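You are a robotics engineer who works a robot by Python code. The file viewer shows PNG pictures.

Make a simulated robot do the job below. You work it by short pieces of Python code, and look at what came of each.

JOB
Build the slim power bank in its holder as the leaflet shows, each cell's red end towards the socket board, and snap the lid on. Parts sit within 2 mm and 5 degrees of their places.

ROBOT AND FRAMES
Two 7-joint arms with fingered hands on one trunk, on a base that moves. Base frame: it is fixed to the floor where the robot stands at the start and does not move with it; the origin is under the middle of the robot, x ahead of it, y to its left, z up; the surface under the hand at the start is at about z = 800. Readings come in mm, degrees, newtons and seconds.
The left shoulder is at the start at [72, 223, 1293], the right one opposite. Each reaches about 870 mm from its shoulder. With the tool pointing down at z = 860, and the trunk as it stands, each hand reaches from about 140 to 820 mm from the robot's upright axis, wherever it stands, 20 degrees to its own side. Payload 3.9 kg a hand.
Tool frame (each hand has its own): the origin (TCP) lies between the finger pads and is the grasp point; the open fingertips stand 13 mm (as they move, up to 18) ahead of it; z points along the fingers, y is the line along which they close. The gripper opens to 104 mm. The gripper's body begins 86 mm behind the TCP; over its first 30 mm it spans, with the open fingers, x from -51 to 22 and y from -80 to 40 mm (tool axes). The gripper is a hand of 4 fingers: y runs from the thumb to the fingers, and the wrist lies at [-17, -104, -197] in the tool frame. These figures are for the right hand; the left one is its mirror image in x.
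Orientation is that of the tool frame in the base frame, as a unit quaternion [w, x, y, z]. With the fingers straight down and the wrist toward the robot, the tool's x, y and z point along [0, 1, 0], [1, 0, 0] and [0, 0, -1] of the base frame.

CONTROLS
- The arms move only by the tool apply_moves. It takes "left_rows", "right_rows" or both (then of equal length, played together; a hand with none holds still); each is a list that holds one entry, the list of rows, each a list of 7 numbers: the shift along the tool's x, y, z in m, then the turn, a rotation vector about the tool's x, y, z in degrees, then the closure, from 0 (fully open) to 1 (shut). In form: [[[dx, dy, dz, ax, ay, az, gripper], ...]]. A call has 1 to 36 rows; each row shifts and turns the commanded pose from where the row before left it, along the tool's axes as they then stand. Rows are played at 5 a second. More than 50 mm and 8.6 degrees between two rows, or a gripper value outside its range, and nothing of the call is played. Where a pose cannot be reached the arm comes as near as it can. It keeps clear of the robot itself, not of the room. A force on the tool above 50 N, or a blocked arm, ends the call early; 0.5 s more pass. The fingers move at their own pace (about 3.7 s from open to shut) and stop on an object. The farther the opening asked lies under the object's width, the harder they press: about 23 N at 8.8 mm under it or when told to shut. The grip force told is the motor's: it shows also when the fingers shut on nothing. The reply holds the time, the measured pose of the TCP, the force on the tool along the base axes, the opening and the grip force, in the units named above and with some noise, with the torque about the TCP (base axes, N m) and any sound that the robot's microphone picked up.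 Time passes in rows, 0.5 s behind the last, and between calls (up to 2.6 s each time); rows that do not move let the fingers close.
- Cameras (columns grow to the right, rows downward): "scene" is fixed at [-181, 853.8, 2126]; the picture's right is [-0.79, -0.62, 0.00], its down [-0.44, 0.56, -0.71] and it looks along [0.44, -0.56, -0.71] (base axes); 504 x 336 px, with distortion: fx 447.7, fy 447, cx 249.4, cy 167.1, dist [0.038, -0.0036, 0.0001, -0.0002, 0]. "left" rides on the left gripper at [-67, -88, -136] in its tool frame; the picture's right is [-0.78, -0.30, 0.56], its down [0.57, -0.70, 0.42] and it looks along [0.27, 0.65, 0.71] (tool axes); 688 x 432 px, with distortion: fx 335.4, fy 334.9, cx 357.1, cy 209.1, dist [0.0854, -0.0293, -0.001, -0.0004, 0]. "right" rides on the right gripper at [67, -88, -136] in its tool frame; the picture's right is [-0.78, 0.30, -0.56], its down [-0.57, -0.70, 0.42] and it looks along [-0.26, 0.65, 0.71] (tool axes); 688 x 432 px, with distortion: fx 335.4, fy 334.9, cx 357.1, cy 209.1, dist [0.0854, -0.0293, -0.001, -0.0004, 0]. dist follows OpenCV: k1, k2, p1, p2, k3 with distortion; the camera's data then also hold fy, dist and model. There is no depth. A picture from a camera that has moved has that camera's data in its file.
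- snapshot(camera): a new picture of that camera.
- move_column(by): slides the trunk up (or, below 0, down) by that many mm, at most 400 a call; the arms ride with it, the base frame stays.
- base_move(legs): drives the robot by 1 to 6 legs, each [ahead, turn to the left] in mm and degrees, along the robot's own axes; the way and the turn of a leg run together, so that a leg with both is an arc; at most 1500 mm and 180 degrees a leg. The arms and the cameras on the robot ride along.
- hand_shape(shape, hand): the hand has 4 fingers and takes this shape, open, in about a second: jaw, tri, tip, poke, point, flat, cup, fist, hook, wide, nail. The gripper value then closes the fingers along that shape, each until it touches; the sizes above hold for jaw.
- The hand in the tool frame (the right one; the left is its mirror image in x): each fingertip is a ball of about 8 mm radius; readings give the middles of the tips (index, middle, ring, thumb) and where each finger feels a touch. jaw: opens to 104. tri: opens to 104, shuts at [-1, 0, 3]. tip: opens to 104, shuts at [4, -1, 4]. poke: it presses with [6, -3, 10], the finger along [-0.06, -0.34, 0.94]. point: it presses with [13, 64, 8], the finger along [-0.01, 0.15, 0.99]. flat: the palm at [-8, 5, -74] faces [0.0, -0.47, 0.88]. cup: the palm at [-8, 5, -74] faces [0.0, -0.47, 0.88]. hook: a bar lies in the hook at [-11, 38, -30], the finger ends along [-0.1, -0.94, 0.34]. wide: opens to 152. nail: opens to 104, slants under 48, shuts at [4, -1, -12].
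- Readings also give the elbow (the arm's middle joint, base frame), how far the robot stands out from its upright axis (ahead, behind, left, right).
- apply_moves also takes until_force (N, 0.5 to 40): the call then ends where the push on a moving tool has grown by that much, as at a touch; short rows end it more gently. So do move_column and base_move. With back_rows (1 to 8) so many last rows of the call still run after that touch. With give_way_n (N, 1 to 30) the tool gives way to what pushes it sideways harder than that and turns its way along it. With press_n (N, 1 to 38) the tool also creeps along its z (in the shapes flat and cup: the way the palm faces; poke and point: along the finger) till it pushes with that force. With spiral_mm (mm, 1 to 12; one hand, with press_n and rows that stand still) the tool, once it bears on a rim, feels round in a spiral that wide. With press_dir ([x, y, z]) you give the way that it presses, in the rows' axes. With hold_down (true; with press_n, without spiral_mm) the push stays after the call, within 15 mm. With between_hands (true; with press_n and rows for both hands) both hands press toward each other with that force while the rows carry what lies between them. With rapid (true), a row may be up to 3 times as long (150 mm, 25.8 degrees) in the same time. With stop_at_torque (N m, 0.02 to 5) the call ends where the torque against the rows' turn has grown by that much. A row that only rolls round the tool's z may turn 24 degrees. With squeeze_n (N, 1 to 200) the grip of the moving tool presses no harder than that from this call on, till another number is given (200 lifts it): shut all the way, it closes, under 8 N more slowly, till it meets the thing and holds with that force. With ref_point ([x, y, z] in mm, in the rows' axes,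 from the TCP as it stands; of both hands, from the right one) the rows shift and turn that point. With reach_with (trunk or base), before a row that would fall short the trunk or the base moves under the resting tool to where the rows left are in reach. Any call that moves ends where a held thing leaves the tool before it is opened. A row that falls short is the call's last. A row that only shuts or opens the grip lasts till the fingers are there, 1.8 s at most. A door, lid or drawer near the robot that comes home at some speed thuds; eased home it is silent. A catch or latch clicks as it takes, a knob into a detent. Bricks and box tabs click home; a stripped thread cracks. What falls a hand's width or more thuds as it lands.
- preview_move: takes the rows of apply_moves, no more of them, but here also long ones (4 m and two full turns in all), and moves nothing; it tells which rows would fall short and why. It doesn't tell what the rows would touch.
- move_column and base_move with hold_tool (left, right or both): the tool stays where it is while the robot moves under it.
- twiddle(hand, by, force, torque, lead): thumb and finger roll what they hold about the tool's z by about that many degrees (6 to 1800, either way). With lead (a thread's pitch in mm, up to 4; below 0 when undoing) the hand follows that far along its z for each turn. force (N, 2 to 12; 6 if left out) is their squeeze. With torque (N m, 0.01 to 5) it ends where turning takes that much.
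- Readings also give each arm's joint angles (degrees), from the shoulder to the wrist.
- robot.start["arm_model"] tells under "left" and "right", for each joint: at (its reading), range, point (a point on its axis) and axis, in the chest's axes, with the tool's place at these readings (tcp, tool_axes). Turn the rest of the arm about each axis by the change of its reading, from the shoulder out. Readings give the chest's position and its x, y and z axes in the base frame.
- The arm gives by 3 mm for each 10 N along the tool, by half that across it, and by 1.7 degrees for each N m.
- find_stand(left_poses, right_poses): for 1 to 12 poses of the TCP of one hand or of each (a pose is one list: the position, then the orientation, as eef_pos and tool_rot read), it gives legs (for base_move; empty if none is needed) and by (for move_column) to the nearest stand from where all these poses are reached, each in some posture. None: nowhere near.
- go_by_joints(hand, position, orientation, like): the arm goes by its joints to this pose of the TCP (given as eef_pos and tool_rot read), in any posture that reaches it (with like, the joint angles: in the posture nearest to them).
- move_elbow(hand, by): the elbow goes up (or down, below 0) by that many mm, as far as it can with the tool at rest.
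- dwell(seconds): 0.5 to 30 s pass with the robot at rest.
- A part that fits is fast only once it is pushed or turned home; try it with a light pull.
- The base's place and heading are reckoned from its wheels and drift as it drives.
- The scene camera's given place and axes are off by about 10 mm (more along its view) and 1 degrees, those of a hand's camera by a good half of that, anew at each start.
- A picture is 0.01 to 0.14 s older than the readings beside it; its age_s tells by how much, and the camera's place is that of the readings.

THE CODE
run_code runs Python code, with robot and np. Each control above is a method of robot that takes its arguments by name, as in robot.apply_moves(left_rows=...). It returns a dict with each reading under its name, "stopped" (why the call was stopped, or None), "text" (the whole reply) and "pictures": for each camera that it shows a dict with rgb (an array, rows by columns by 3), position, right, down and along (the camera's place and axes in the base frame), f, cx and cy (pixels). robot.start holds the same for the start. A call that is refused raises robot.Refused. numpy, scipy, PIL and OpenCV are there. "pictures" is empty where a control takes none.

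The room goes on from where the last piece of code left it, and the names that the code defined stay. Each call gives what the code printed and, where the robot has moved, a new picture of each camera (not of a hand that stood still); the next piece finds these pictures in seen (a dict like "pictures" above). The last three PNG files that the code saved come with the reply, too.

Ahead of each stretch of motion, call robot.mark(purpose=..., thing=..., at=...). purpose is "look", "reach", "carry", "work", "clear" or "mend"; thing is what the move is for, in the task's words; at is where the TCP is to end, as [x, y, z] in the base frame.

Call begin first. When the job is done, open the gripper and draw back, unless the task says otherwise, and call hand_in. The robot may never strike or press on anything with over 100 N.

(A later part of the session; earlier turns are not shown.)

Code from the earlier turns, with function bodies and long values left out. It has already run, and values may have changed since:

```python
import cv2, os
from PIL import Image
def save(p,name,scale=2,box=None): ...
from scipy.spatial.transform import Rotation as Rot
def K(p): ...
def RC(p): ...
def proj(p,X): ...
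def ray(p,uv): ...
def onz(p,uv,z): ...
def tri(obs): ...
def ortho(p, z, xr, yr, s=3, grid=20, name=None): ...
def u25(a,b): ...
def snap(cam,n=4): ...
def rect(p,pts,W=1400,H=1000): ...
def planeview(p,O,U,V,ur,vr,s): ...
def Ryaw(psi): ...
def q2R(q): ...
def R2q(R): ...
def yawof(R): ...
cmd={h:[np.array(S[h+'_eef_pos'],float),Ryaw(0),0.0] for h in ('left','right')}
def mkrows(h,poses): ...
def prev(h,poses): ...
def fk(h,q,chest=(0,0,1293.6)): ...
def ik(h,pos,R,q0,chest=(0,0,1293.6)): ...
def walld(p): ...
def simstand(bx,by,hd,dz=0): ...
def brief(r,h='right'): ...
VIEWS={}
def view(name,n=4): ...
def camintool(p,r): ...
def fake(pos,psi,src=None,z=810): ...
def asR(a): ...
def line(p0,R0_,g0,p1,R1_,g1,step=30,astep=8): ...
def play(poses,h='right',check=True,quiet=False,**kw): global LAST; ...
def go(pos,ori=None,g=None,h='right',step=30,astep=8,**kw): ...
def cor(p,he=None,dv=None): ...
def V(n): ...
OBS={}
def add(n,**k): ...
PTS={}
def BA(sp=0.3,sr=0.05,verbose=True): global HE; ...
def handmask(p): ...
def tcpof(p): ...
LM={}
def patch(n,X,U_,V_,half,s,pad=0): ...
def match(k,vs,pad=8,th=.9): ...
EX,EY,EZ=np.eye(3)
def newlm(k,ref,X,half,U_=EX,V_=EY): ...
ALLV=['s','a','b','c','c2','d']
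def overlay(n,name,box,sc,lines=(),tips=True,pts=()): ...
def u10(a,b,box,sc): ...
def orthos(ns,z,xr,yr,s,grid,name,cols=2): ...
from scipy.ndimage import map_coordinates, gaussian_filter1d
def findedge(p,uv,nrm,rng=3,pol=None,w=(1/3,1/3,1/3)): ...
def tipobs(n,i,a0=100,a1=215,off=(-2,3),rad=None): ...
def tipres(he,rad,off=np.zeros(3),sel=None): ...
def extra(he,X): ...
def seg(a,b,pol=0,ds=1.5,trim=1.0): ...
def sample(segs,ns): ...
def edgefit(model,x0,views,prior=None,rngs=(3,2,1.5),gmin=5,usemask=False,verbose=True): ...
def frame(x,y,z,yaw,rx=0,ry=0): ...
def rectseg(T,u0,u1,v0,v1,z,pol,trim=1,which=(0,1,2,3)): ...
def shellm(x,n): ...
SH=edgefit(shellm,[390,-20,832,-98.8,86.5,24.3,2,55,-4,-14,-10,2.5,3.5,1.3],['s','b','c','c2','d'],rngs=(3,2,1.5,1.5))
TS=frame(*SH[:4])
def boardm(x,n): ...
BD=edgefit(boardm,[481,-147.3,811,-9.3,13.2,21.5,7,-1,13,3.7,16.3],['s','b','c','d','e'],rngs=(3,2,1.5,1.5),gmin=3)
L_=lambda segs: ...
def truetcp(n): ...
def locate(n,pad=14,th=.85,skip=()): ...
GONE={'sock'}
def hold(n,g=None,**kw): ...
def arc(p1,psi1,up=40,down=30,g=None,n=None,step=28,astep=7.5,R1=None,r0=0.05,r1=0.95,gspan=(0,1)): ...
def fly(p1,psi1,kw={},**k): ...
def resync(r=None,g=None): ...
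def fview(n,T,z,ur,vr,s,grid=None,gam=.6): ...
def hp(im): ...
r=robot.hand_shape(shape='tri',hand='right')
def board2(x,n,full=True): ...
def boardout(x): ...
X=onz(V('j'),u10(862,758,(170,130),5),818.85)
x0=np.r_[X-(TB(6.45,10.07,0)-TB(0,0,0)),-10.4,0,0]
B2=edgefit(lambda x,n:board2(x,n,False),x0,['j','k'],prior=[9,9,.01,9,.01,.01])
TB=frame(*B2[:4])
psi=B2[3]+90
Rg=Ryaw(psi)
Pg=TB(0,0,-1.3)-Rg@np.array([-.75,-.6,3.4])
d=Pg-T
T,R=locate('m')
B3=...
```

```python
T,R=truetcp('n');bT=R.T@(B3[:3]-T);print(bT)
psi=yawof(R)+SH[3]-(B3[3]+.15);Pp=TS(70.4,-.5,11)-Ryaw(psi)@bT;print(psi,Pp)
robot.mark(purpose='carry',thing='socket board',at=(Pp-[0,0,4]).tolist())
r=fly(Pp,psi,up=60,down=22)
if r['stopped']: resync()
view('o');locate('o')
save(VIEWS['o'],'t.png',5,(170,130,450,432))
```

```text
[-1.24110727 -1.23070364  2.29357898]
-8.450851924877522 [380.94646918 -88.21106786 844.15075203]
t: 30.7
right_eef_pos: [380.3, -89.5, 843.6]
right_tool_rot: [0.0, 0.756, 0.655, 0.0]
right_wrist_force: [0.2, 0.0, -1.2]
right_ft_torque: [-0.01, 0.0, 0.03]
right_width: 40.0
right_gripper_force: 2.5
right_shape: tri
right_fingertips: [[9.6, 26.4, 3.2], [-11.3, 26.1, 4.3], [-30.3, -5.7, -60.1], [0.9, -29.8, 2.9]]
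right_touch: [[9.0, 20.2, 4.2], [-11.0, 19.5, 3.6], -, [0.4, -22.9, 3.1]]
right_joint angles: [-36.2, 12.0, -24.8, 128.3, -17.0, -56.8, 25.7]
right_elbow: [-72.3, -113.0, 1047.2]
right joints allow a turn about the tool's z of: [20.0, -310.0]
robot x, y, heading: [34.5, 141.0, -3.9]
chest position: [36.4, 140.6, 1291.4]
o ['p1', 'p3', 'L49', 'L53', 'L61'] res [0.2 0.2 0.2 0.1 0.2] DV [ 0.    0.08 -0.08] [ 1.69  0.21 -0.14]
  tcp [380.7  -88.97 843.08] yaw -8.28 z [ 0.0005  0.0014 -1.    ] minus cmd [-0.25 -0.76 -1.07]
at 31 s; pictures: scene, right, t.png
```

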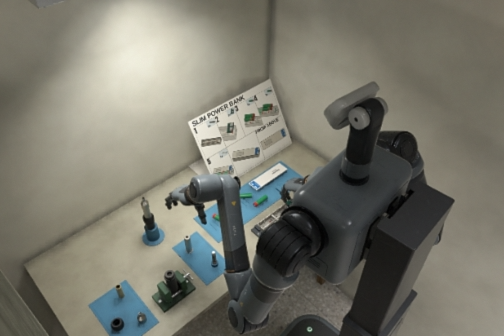

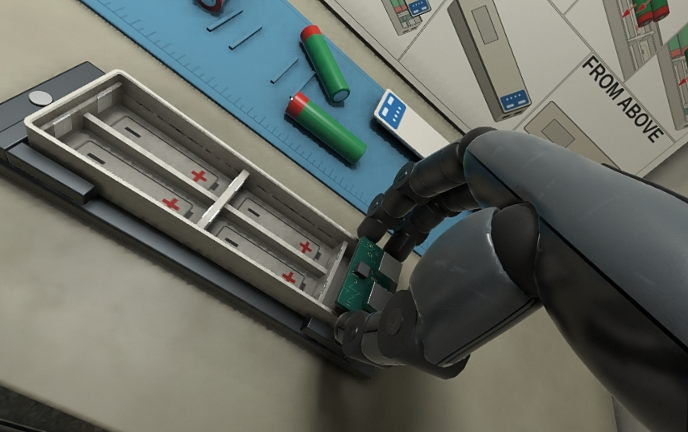

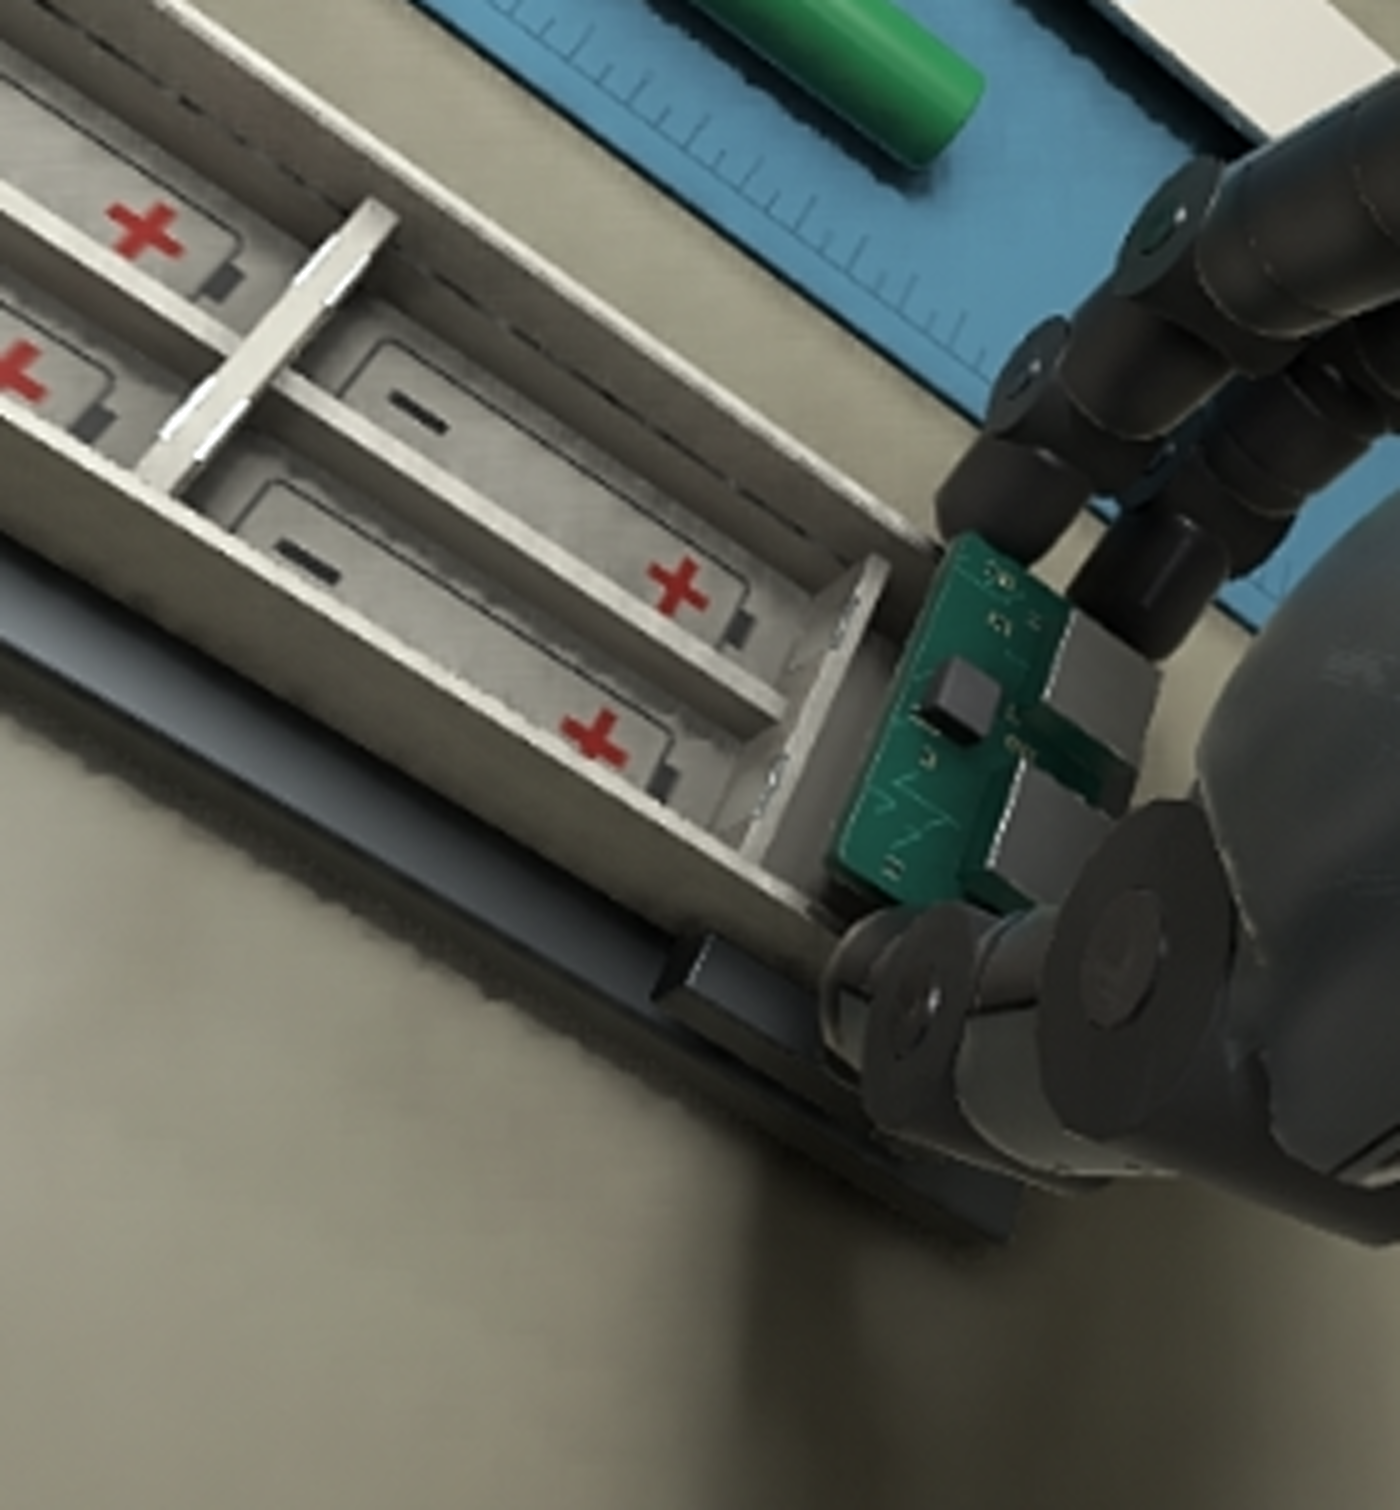

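```python
ALLV+=['f','g','k','l','m','n','o']
for n in ('h','i','j'):
    for k in OBS: OBS[k].pop(n,None)
for k in LM:
    if k not in GONE: match(k,['o'],pad=10,th=.8)
BA(sp=.5,sr=.08)
SH=edgefit(shellm,SH,['s','b','c','c2','d'],rngs=(3,1.5,1.5));print(SH.round(2));TS=frame(*SH[:4])
BD=edgefit(boardm,BD,['s','b','c','d','e'],rngs=(3,1.5,1.5),gmin=3);print(BD.round(2),BD[2]+BD[6])
def shell_fixed(x,n,ulim=(-84,50)):
    T=frame(*x[:6]);L,W,w,uc1,zc,uc2,zr,tc1,tc2,tr=SH[4:]
    a,b=ulim
    s=[seg(T(a,-W,0),T(b,-W,0),1,trim=2),seg(T(b,W,0),T(a,W,0),1,trim=2),seg(T(a,-W+w,0),T(b,-W+w,0),-1,trim=2),seg(T(b,W-w,0),T(a,W-w,0),-1,trim=2)]
    s+=[seg(T(-L,W,0),T(-L,-W,0),1,trim=4),seg(T(-L+w,W,0),T(-L+w,-W,0),-1,trim=4)]
    s+=[seg(T(uc1+tc1,-16,zc),T(uc1+tc1,20,zc),1)]
    for a,b in ((16.5,21),(-6,6)):
        s+=[seg(T(uc1,b,zc),T(uc1,a,zc),1,trim=.3),seg(T(uc2,b,zc),T(uc2,a,zc),1,trim=.3),seg(T(uc2+tc2,a,zc),T(uc2+tc2,b,zc),1,trim=.3)]
    for a,b in ((-75,-22),(-3,48)): s+=rectseg(T,a,b,-tr,tr,zr,1,1,(0,2))
    return s
So=edgefit(shell_fixed,np.r_[SH[:4],0,0],['o'],prior=[.3,.3,.1,.05,.02,.02]);print(So.round(2))
def board3(x,n):
    T=frame(*x[:6]);h=5.55;a,b,c,d=-.32,13.23,3.68,16.47
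    s=rectseg(T,a,b,c,d,h,1,1,(0,2,3))+[seg(T(b-3,-c,h),T(a,-c,h),1),seg(T(a,-c,h),T(a,-d,h),1),seg(T(a,-d,h),T(5,-d,h),1)]
    return s
B3[2]=BD[2]+BD[6]-5.55
B3=edgefit(board3,B3,['n'],prior=[9,9,.01,9,.01,.01]);print(B3.round(2))
def poseM(x): return Rot.from_euler('ZYX',[x[3],x[5],x[4]],degrees=True).as_matrix(),np.array(x[:3])
def Mpose(R,t): e=Rot.from_matrix(R).as_euler('ZYX',degrees=True);return np.r_[t,e[0],e[2],e[1]]
def carry(x,a,b):
    R,t=poseM(x);pa,pb=V(a),V(b);M=RC(pb).T@RC(pa);return Mpose(M@R,pb['position']+M@(t-pa['position']))
def rel(x,s):
    R,t=poseM(x);Rs,ts=poseM(s);return Mpose(Rs.T@R,Rs.T@(t-ts))
Bo=carry(B3,'n','o');print('rel',rel(Bo,So).round(2),rel(Bo,np.r_[SH[:4],0,0]).round(2))
Image.fromarray(np.hstack([overlay('n',None,(315,220,410,330),9,boardout(B3),tips=False),overlay('o',None,(315,220,410,330),9,boardout(Bo)+L_(shell_fixed(So,'')),tips=False)])).save('t.png')
save(np.hstack([(255*(VIEWS[n]['rgb'][220:330,315:410]/255.)**.55).astype(np.uint8) for n in 'no']),'t2.png',9)
```

```text
HE [0.4  0.5  0.13] [-4.17 -1.59 -7.08] sd [0.18 0.17 0.24] [0.77 0.89 0.84] tool [ 6.02 -4.72 -3.41]
a 39 rms 0.06 [0.04 0.01 0.03] [-0.45  0.73  0.05]
b 28 rms 0.06 [-0.06  0.03 -0.01] [ 0.03 -0.12 -0.15]
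c 19 rms 0.07 [ 0.06 -0.09 -0.02] [ 0.19 -1.12  0.38]
c2 18 rms 0.06 [ 0.04 -0.07 -0.01] [ 0.01 -0.95  0.49]
d 14 rms 0.08 [-0.02  0.02  0.05] [ 0.68  0.17 -0.68]
e 9 rms 0.09 [-0.02  0.05  0.03] [ 0.09 -0.13  0.  ]
f 7 rms 0.07 [-0.09  0.07  0.02] [-0.09  0.84 -0.24]
g 6 rms 0.06 [ 0.04 -0.   -0.01] [-0.    0.14 -0.22]
k 13 rms 0.07 [ 0.06 -0.02  0.1 ] [ 0.04 -0.03 -1.21]
l 8 rms 0.09 [-0.08 -0.01  0.01] [-0.78 -0.43  0.44]
m 7 rms 0.08 [-0.    0.01 -0.05] [-0.19  0.33  0.49]
n 7 rms 0.1 [ 0.01  0.   -0.06] [-0.24  0.24  0.52]
o 6 rms 0.07 [-0.    0.03 -0.08] [ 0.72  0.32 -0.12]
s 39 rms 0.06 [-0.46  0.21  0.52] [-0.88  2.88  0.25]
n 5574 rms 0.2 sd [0.01 0.02 0.06 0.01 0.02 0.01 0.01 0.05 0.11 0.07 0.09 0.05 0.07 0.01]
[390.94 -18.9  830.36 -99.02  86.37  24.18   1.98  53.8   -6.03 -16.21 -10.87   2.77   3.77   1.38]
n 449 rms 0.19 sd [0.11 0.04 0.14 0.18 0.1  0.04 0.15 0.13 0.13 0.06 0.05]
[ 479.81 -146.58  811.99  -10.69   13.6    21.88    6.72   -0.59   12.98    3.69   16.46] 818.7107033886907
n 911 rms 0.27 sd [0.03 0.03 0.05 0.02 0.02 0.02]
[390.42 -18.83 830.72 -98.97   0.02   0.  ]
n 71 rms 0.17 sd [0.07 0.08 0.01 0.35 0.01 0.01]
[ 474.46 -147.45  813.16  -11.63    0.      0.  ]
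rel [71.01 -0.51 10.22 -0.12  0.27  0.01] [71.02 -0.98 10.59 -0.07  0.29  0.01]
at 31 s; pictures: t.png, t2.png
```

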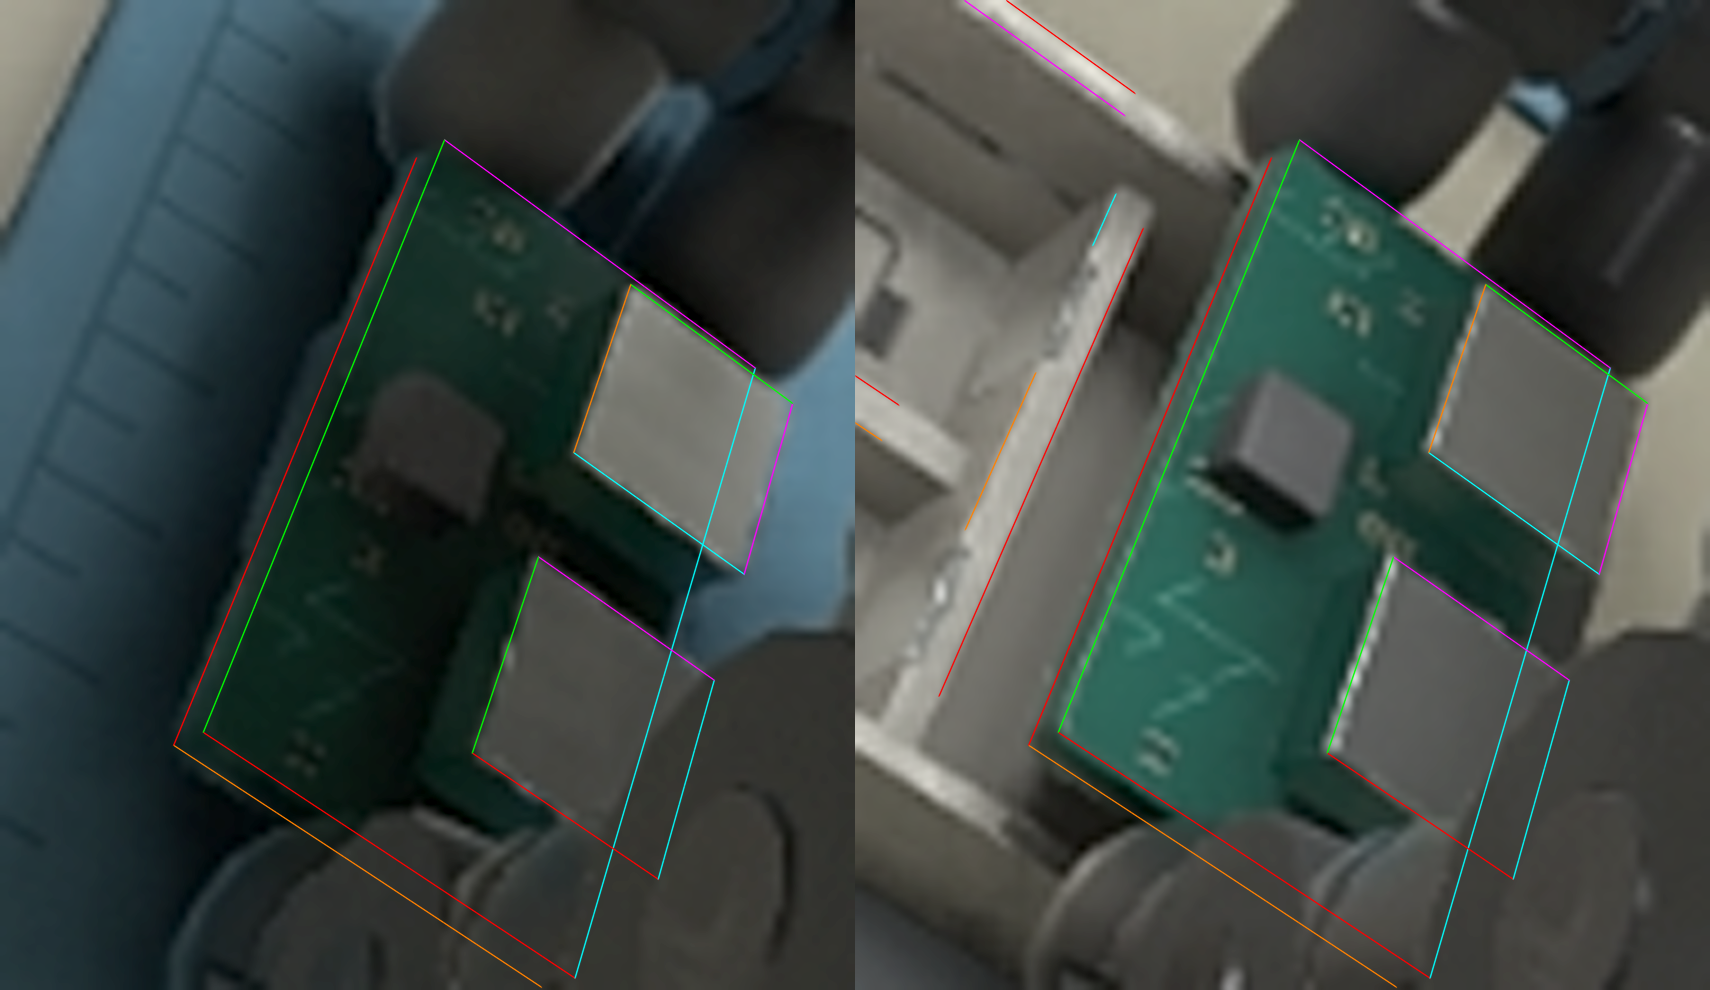

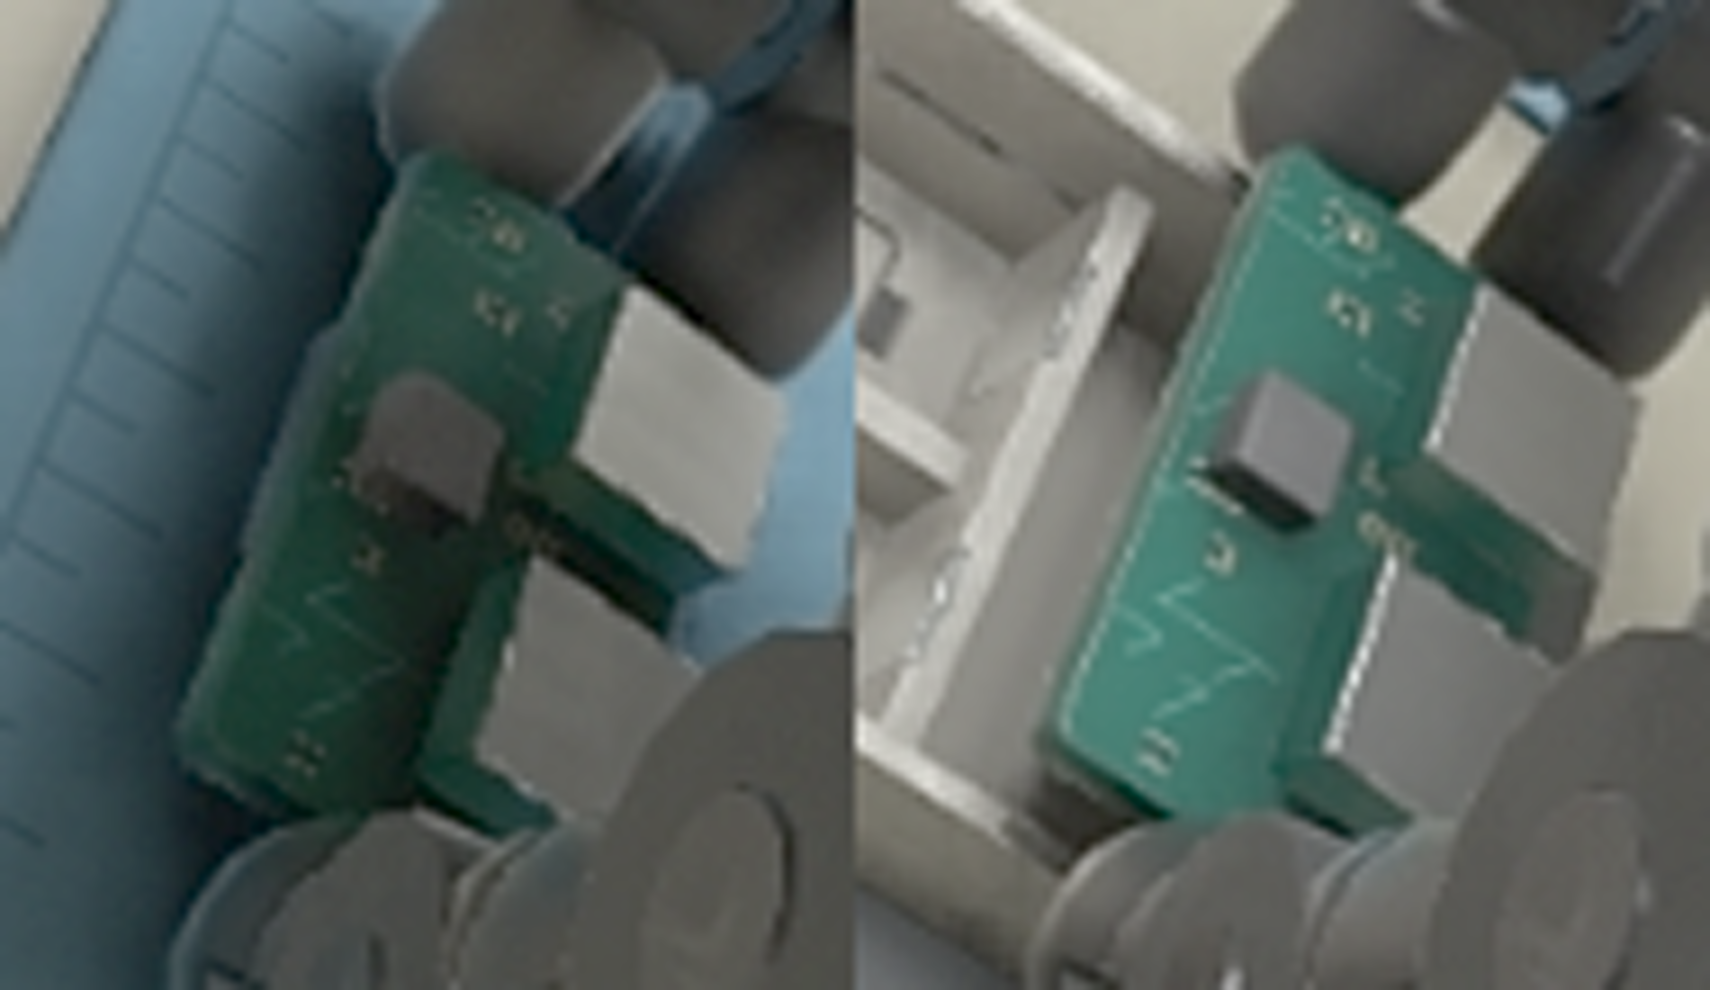

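```python
from scipy.optimize import minimize
def tex(n,x,reg,s=4):
    T=frame(*x);O=T(0,0,0);p=V(n);us=np.arange(reg[0],reg[1],1/s);vs=np.arange(reg[3],reg[2],-1/s)
    G=O+us[None,:,None]*(T(1,0,0)-O)+vs[:,None,None]*(T(0,1,0)-O);uv=proj(p,G)
    g=map_coordinates(np.log(p['rgb'][...,:2].astype(float).sum(2)+10),[uv[...,1],uv[...,0]],order=1)
    g=cv2.GaussianBlur(g,(0,0),s*.35)-cv2.GaussianBlur(g,(0,0),s*1.3);return (g-g.mean())/g.std()
REG=[(-11.5,-3,11.5,20),(-11.5,-3.5,-20,-5)]
def tsc(a,xa,b,xb): return np.mean([(tex(a,xa,r_)*tex(b,xb,r_)).mean() for r_ in REG])
B2=edgefit(board2,B2,['k'],prior=[9,9,.01,9,.01,.01]);print(B2.round(2))
B1=np.r_[BD[:4],0,0];B1[2]=813.3
for a,b,x in (('k','l',B2),('k','m',B2),('d','e',B1),('d','f',B1),('d','g',B1),('s','e',B1),('s','g',B1)):
    zs=np.arange(-2,2.01,.1);sc=[tsc(a,x+[0,0,z,0,0,0],b,x+[0,0,z,0,0,0]) for z in zs];print(a,b,(x[2]+zs[np.argmax(sc)]).round(1),max(sc).round(2))
def texfit(a,xa,b,xb):
    ta=[tex(a,xa,r_) for r_ in REG]
    f=lambda d:-np.mean([(t_*tex(b,xb+[d[0],d[1],0,d[2],0,0],r_)).mean() for t_,r_ in zip(ta,REG)])
    s=minimize(f,np.zeros(3),method='Nelder-Mead',options=dict(initial_simplex=np.r_[np.zeros((1,3)),np.eye(3)*.4],xatol=.02,fatol=1e-3));d=s.x
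    print(b,d.round(2),-s.fun);return xb+[d[0],d[1],0,d[2],0,0]
Bs={'k':B2}
for n,x in (('s',B1),('d',B1),('g',B1),('m',B2),('n',B3),('o',Bo)): Bs[n]=texfit('k',B2,n,x)
Image.fromarray(np.hstack([fview(n,frame(*Bs[n]),0,(-18,18),(-26,26),12,([-13.25,13.25],[-21.5,21.5])) for n in 'sdko'])).save('t.png')
```

```text
n 106 rms 0.12 sd [0.06 0.06 0.01 0.31 0.01 0.01]
[ 474.54 -146.02  813.3   -10.98    0.     -0.  ]
k l 813.5 0.81
k m 813.4 0.92
d e 813.5 0.73
d f 812.9 0.82
d g 813.0 0.78
s e 812.8 0.69
s g 812.8 0.72
s [-0.    0.21 -0.45] 0.7688273800521818
d [-0.02 -0.04 -0.63] 0.8726475882914688
g [-0.   -0.08 -0.33] 0.8781074776489868
m [-0.1   0.04  0.05] 0.9251863402245484
n [-0.01 -0.    0.28] 0.9179985763833367
o [-0.01  0.14  0.24] 0.9181689093027827
at 31 s; pictures: t.png
```

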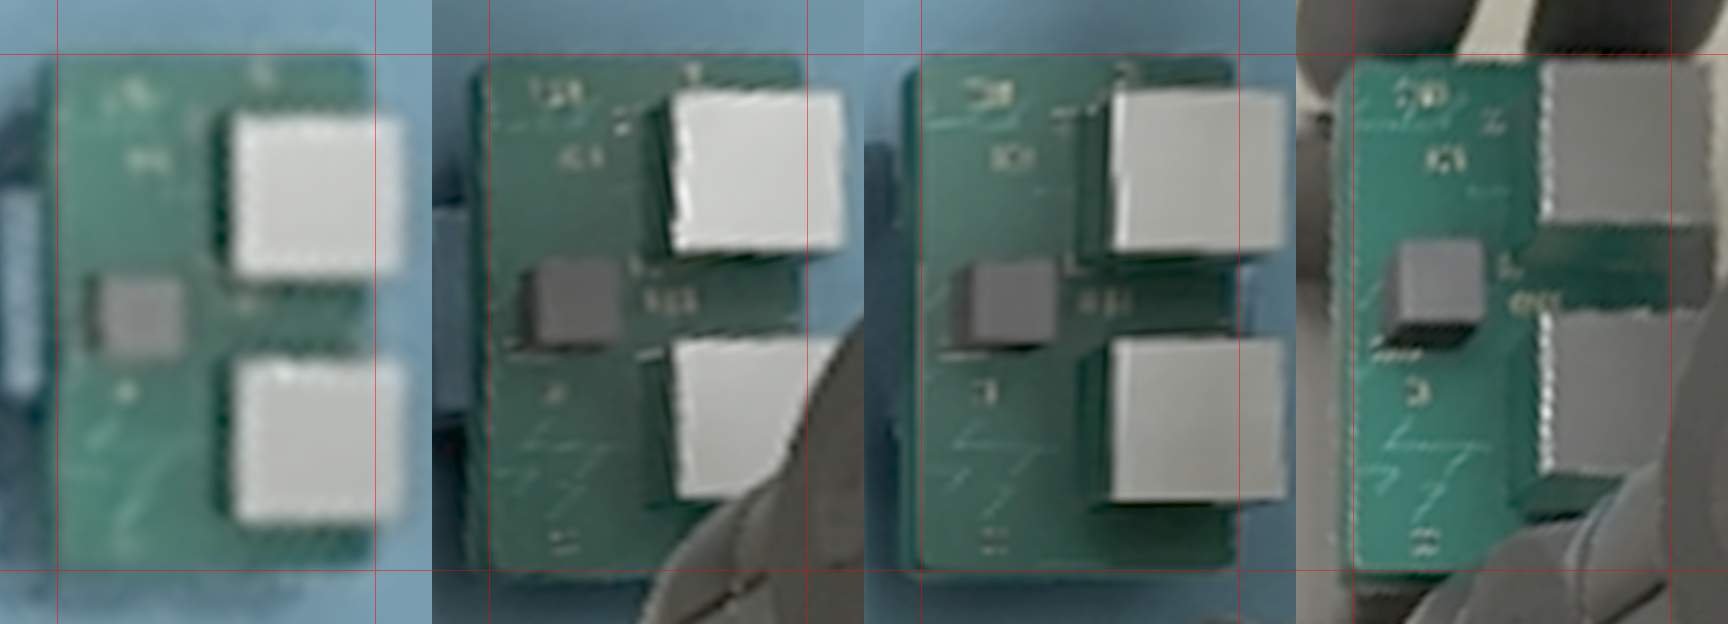

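```python
def patch(n,X,U_,V_,half,s,pad=0,red=False):
    hu,hv=(half,half) if np.isscalar(half) else half[:2]
    red=(not np.isscalar(half)) and len(half)>2
    p=V(n);a=np.arange(-int(hu*s)-pad,int(hu*s)+pad+1)/s;b=np.arange(-int(hv*s)-pad,int(hv*s)+pad+1)/s
    G=X+a[None,:,None]*U_+b[:,None,None]*V_;uv=proj(p,G).astype(np.float32)
    if 'mask' not in VIEWS[n]: VIEWS[n]['mask']=handmask(VIEWS[n])
    core=uv[pad:len(b)-pad,pad:len(a)-pad]
    if core.min()<1 or core[...,0].max()>686 or core[...,1].max()>430: return None
    if cv2.remap(VIEWS[n]['mask'],core[...,0].copy(),core[...,1].copy(),cv2.INTER_NEAREST).any(): return None
    im=cv2.remap(p['rgb'].astype(np.float32),uv[...,0],uv[...,1],cv2.INTER_CUBIC,borderMode=cv2.BORDER_REPLICATE)
    if red: im=np.ascontiguousarray(im[...,0]-im[...,1])
    return cv2.GaussianBlur(im,(0,0),s*0.6)
US=TS(1,0,0)-TS(0,0,0);VS=TS(0,1,0)-TS(0,0,0)
for k in ('p1','p2','p3','p4'): LM[k].update(U=US,V=VS,half=(5.5,4.5,1))
for k in ('n1','n2','n3','n4'): LM[k].update(U=US,V=VS,half=(5.5,1.8))
LM['s1'].update(half=4.5);LM['lid1'].update(half=(12,6))
for k in LM:
    if k not in GONE: match(k,ALLV,pad=8,th=.9 if k[0] in 'pn' else .85)
BA(sp=.5,sr=.08);print([k for k in OBS if 'o' in OBS[k]])
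for n in 'o': print({k:(proj(V(n),PTS[k])-OBS[k][n]).round(1) for k in OBS if n in OBS[k]})
SH=edgefit(shellm,SH,['s','b','c','c2'],rngs=(3,1.5,1.5));print(SH.round(2));TS=frame(*SH[:4]);S6=np.r_[SH[:4],0,0]
for k in ('p1','p2','p3','p4','n1','n2','n3','n4','s1','s2'): print(k,rel(np.r_[PTS[k],0,0,0],S6)[:3].round(2))
So=edgefit(shell_fixed,S6,['o'],prior=[.3,.3,.1,.05,.02,.02]);print(So.round(2))
B2=edgefit(board2,B2,['k'],prior=[9,9,.01,9,.01,.01]);print(B2.round(2))
for a,b,x in (('k','l',B2),('k','m',B2),('d','e',B1),('d','g',B1),('s','g',B1)):
    zs=np.arange(-2,2.01,.1);sc=[tsc(a,x+[0,0,z,0,0,0],b,x+[0,0,z,0,0,0]) for z in zs];print(a,b,(x[2]+zs[np.argmax(sc)]).round(1),max(sc).round(2))
```

```text
HE [0.42 0.46 0.06] [-4.39 -1.81 -7.03] sd [0.18 0.16 0.23] [0.75 0.88 0.82] tool [ 6.3  -4.59 -3.35]
a 39 rms 0.06 [0.05 0.02 0.05] [-0.55  0.66  0.09]
b 28 rms 0.06 [-0.05  0.04 -0.  ] [-0.02 -0.16 -0.1 ]
c 19 rms 0.07 [ 0.06 -0.08 -0.02] [ 0.19 -1.12  0.42]
c2 19 rms 0.06 [ 0.05 -0.07 -0.  ] [ 0.01 -0.97  0.51]
d 15 rms 0.07 [-0.02  0.03  0.05] [ 0.71  0.18 -0.61]
e 11 rms 0.09 [-0.02  0.05  0.03] [ 0.09 -0.13  0.03]
f 9 rms 0.07 [-0.09  0.07  0.02] [-0.11  0.83 -0.24]
g 8 rms 0.07 [ 0.04 -0.   -0.01] [-0.04  0.12 -0.23]
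k 15 rms 0.11 [ 0.07 -0.03  0.1 ] [-0.04  0.01 -1.24]
l 9 rms 0.19 [-0.08 -0.02  0.01] [-0.82 -0.43  0.44]
m 8 rms 0.07 [-0.01  0.01 -0.06] [-0.16  0.34  0.53]
n 8 rms 0.09 [-0.    0.   -0.06] [-0.22  0.27  0.55]
o 13 rms 0.08 [-0.    0.02 -0.11] [ 0.95  0.4  -0.4 ]
s 39 rms 0.06 [-0.46  0.22  0.52] [-1.13  2.85  0.24]
['p1', 'p2', 'p3', 'p4', 'n1', 'n2', 'n3', 'n4', 'lid1', 'L49', 'L53', 'L61', 'L77']
{'p1': array([ 0.1, -0.1]), 'p2': array([-0.1,  0.2]), 'p3': array([-0. , -0.1]), 'p4': array([-0.2,  0.1]), 'n1': array([ 0.1, -0. ]), 'n2': array([ 0.1, -0. ]), 'n3': array([ 0., -0.]), 'n4': array([-0.1, -0.1]), 'lid1': array([-0., -0.]), 'L49': array([-0. ,  0.1]), 'L53': array([-0., -0.]), 'L61': array([-0., -0.]), 'L77': array([0. , 0.1])}
n 4415 rms 0.19 sd [0.03 0.03 0.13 0.01 0.04 0.01 0.01 0.06 0.22 0.09 0.09 0.06 0.08 0.01]
[390.98 -18.58 830.26 -99.11  86.39  24.18   1.99  53.83  -5.81 -16.13 -10.9    2.77   3.75   1.36]
p1 [-32.27  11.08 -19.62]
p2 [-32.39 -11.11 -19.58]
p3 [ 37.99  11.19 -19.62]
p4 [ 37.86 -11.1  -19.61]
n1 [-67.93  11.22 -19.75]
n2 [-67.98 -11.07 -19.75]
n3 [  1.62  10.74 -19.78]
n4 [  1.53 -11.11 -19.75]
s1 [-101.59   -0.07  -20.49]
s2 [101.86  -0.01 -20.55]
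n 914 rms 0.26 sd [0.03 0.03 0.05 0.02 0.02 0.02]
[390.9  -18.53 830.44 -99.09   0.02   0.  ]
n 106 rms 0.12 sd [0.06 0.06 0.01 0.3  0.01 0.01]
[ 474.33 -145.81  813.3   -11.07    0.     -0.  ]
k l 813.3 0.8
k m 813.3 0.92
d e 813.2 0.72
d g 812.8 0.77
s g 812.8 0.72
at 31 s; pictures: none, as the robot has not moved
```

```python
B2[2]=813.25;B3[2]=813.25;B3[:2]+=[-.2,.2]
B3=texfit('k',B2,'n',B3)
def boardrel(n):
    x=texfit('k',B2,n,carry(B3,'n',n));R,t_=poseM(x);x=Mpose(R,t_+R@[-.25,-.2,0]);q=rel(x,S6);print('board in shell',q.round(2));return q
q=boardrel('o')
TGT=np.array([70.5,-0.25,7.9])
d=TGT-q[:3];dw=d[0]*US+d[1]*VS+d[2]*EZ;print(dw)
robot.mark(purpose='carry',thing='socket board',at=(truetcp('o')[0]+dw).tolist())
r=go(cmd['right'][0]+dw,step=1.5);view('p');locate('p');q=boardrel('p')
```

```text
n [-0.07 -0.1   0.19] 0.9178871277561376
o [-0.    0.14 -0.02] 0.9178464360898425
board in shell [70.57 -0.88 10.45  0.16  0.29  0.02]
[ 0.6336363  -0.03381376 -2.54964282]
t: 31.3
right_eef_pos: [382.3, -89.2, 842.1]
right_tool_rot: [0.0, 0.756, 0.655, 0.001]
right_wrist_force: [0.9, -0.5, 0.1]
right_ft_torque: [-0.02, -0.04, -0.01]
right_width: 39.6
right_gripper_force: 3.1
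right_shape: tri
right_fingertips: [[9.6, 26.4, 3.2], [-11.3, 26.1, 4.3], [-30.3, -5.7, -60.1], [0.8, -29.2, 2.5]]
right_touch: [[8.3, 20.2, 3.8], [-10.1, 20.7, 5.6], -, [1.2, -23.8, 3.2]]
right_joint angles: [-36.1, 11.9, -24.7, 128.0, -17.0, -56.5, 25.7]
right_elbow: [-72.3, -113.0, 1047.2]
right joints allow a turn about the tool's z of: [20.0, -310.0]
robot x, y, heading: [34.5, 141.0, -3.9]
chest position: [36.4, 140.7, 1291.4]
p ['p1', 'p2', 'p3', 'p4', 'n1', 'n2', 'n3', 'n4', 'lid1', 'L49', 'L53', 'L61', 'L77'] res [0.1 0.2 0.1 0.1 0.  0.1 0.  0.  0.  0.  0.1 0.1 0.1] DV [-0.06  0.04 -0.02] [-0.68  1.19 -0.11]
  tcp [380.59 -89.29 841.17] yaw -8.26 z [ 0.0014  0.0004 -1.    ] minus cmd [-0.99 -1.05 -0.43]
p [-0.21  0.48 -0.8 ] 0.9206429169374111
board in shell [70.57 -0.49  8.7  -0.56  0.3  -0.01]
at 31 s; pictures: scene
```

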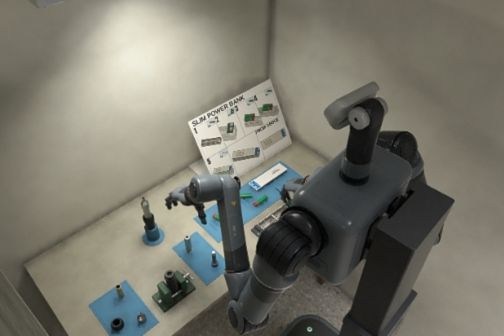

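```python
save(np.hstack([(255*(VIEWS[n]['rgb'][205:345,315:410]/255.)**.55).astype(np.uint8) for n in 'op']),'t2.png',9)
ga,gb=[cv2.cvtColor(VIEWS[n]['rgb'],cv2.COLOR_RGB2GRAY) for n in 'op']
Tb=frame(*carry(B3,'n','o'))
pts=np.r_[proj(V('o'),np.array([Tb(-7.5,18,0),Tb(-5.5,13,0),Tb(-7,-19,0),Tb(-8,-6.5,0),Tb(-.3,3.7,5.5),Tb(-.3,16.4,5.5),Tb(13.2,16.4,5.5),Tb(-.3,-16.4,5.5),Tb(-.3,-3.7,5.5)])),[[358,231],[405,262],[356,330],[378,203],[406,173],[386,244]]].astype(np.float32)
q_,st,_=cv2.calcOpticalFlowPyrLK(ga,gb,pts,None,winSize=(9,9),maxLevel=1);print(np.c_[pts,q_-pts].round(2))
```

```text
[[369.64 245.14  -0.11   0.04]
 [369.79 253.99  -0.24   0.06]
 [348.79 303.29  -1.26  -0.35]
 [355.25 280.94  -0.76  -0.22]
 [378.15 269.77  -0.71   0.15]
 [384.37 251.15  -0.17   0.09]
 [402.35 264.23   0.1    0.24]
 [367.06 303.18  -1.09  -0.13]
 [374.26 281.46  -0.82  -0.07]
 [358.   231.    -0.03  -0.16]
 [405.   262.     0.16   0.13]
 [356.   330.    -0.91  -0.95]
 [378.   203.    -0.02   0.03]
 [406.   173.    -0.01   0.01]
 [386.   244.    29.12 -64.73]]
at 31 s; pictures: t2.png
```

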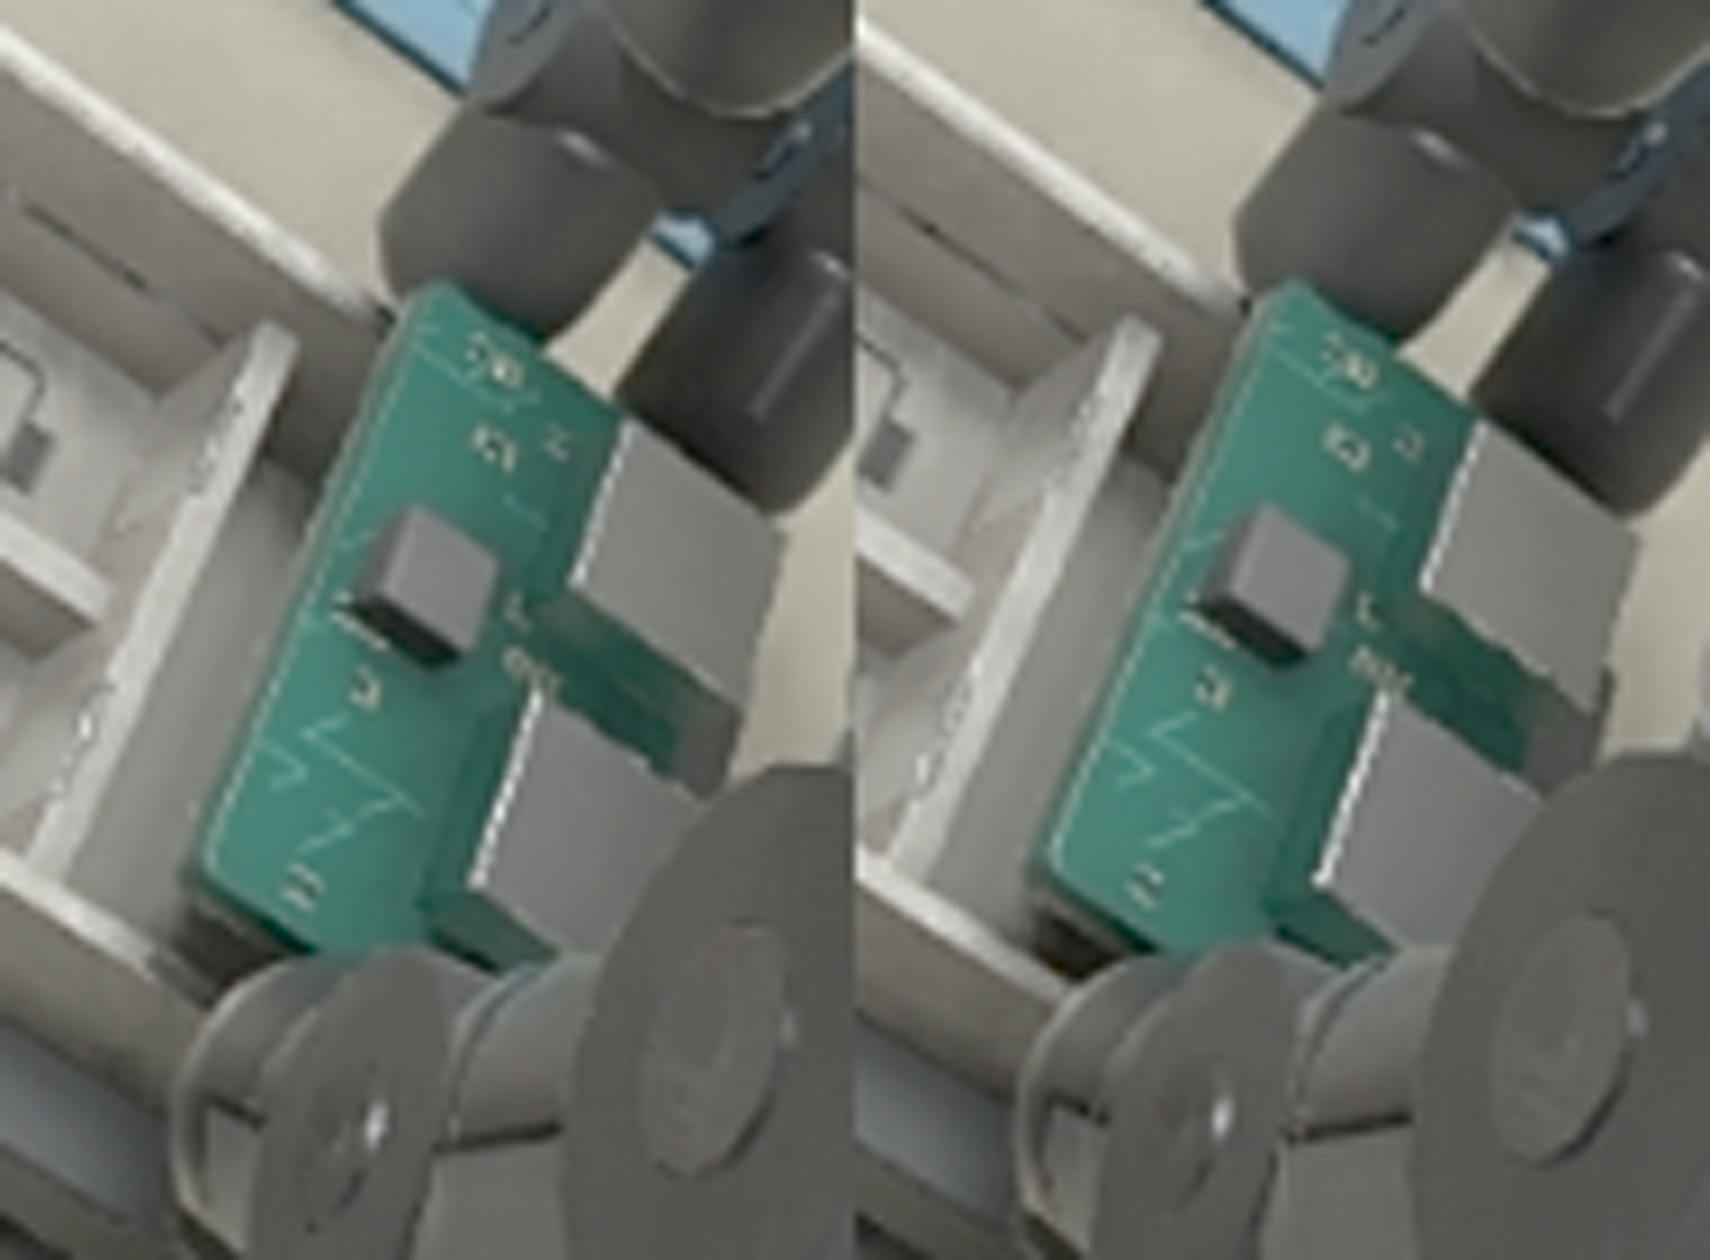

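```python
robot.mark(purpose='carry',thing='socket board',at=truetcp('p')[0].tolist())
hold(1,0.52);view('q');locate('q')
seat=np.r_[TS(70.5,0,-19.75+3.2),SH[3],0,0]
Image.fromarray(np.hstack([overlay('q',None,(300,205,410,345),8,[],tips=False),overlay('q',None,(300,205,410,345),8,boardout(seat),tips=False)])).save('t.png')
```

```text
t: 32.4
right_eef_pos: [381.9, -88.9, 841.9]
right_tool_rot: [-0.001, 0.756, 0.655, 0.001]
right_wrist_force: [0.7, 0.3, 0.2]
right_mean force: [0.02, -0.16, 0.31]
right_ft_torque: [0.01, -0.01, 0.01]
right_width: 49.1
right_gripper_force: 0.1
right_shape: tri
right_fingertips: [[9.8, 32.2, 3.9], [-11.3, 32.6, 3.7], [-29.8, -6.8, -56.3], [-0.8, -33.1, 2.9]]
right_joint angles: [-36.1, 11.9, -24.7, 128.0, -17.0, -56.5, 25.7]
right_elbow: [-72.3, -113.0, 1047.2]
right joints allow a turn about the tool's z of: [20.0, -310.0]
robot x, y, heading: [34.5, 141.0, -3.9]
chest position: [36.3, 140.8, 1291.3]
q ['p1', 'p2', 'p3', 'p4', 'n1', 'n2', 'n3', 'n4', 'lid1', 'L49', 'L53', 'L61', 'L77'] res [0.2 0.3 0.2 0.  0.1 0.2 0.1 0.  0.1 0.1 0.1 0.1 0.1] DV [-0.05  0.05  0.  ] [-0.66  1.11 -0.08]
  tcp [380.33 -89.15 840.93] yaw -8.24 z [ 0.0007  0.0005 -1.    ] minus cmd [-1.25 -0.9  -0.67]
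at 32 s; pictures: scene, right, t.png
```

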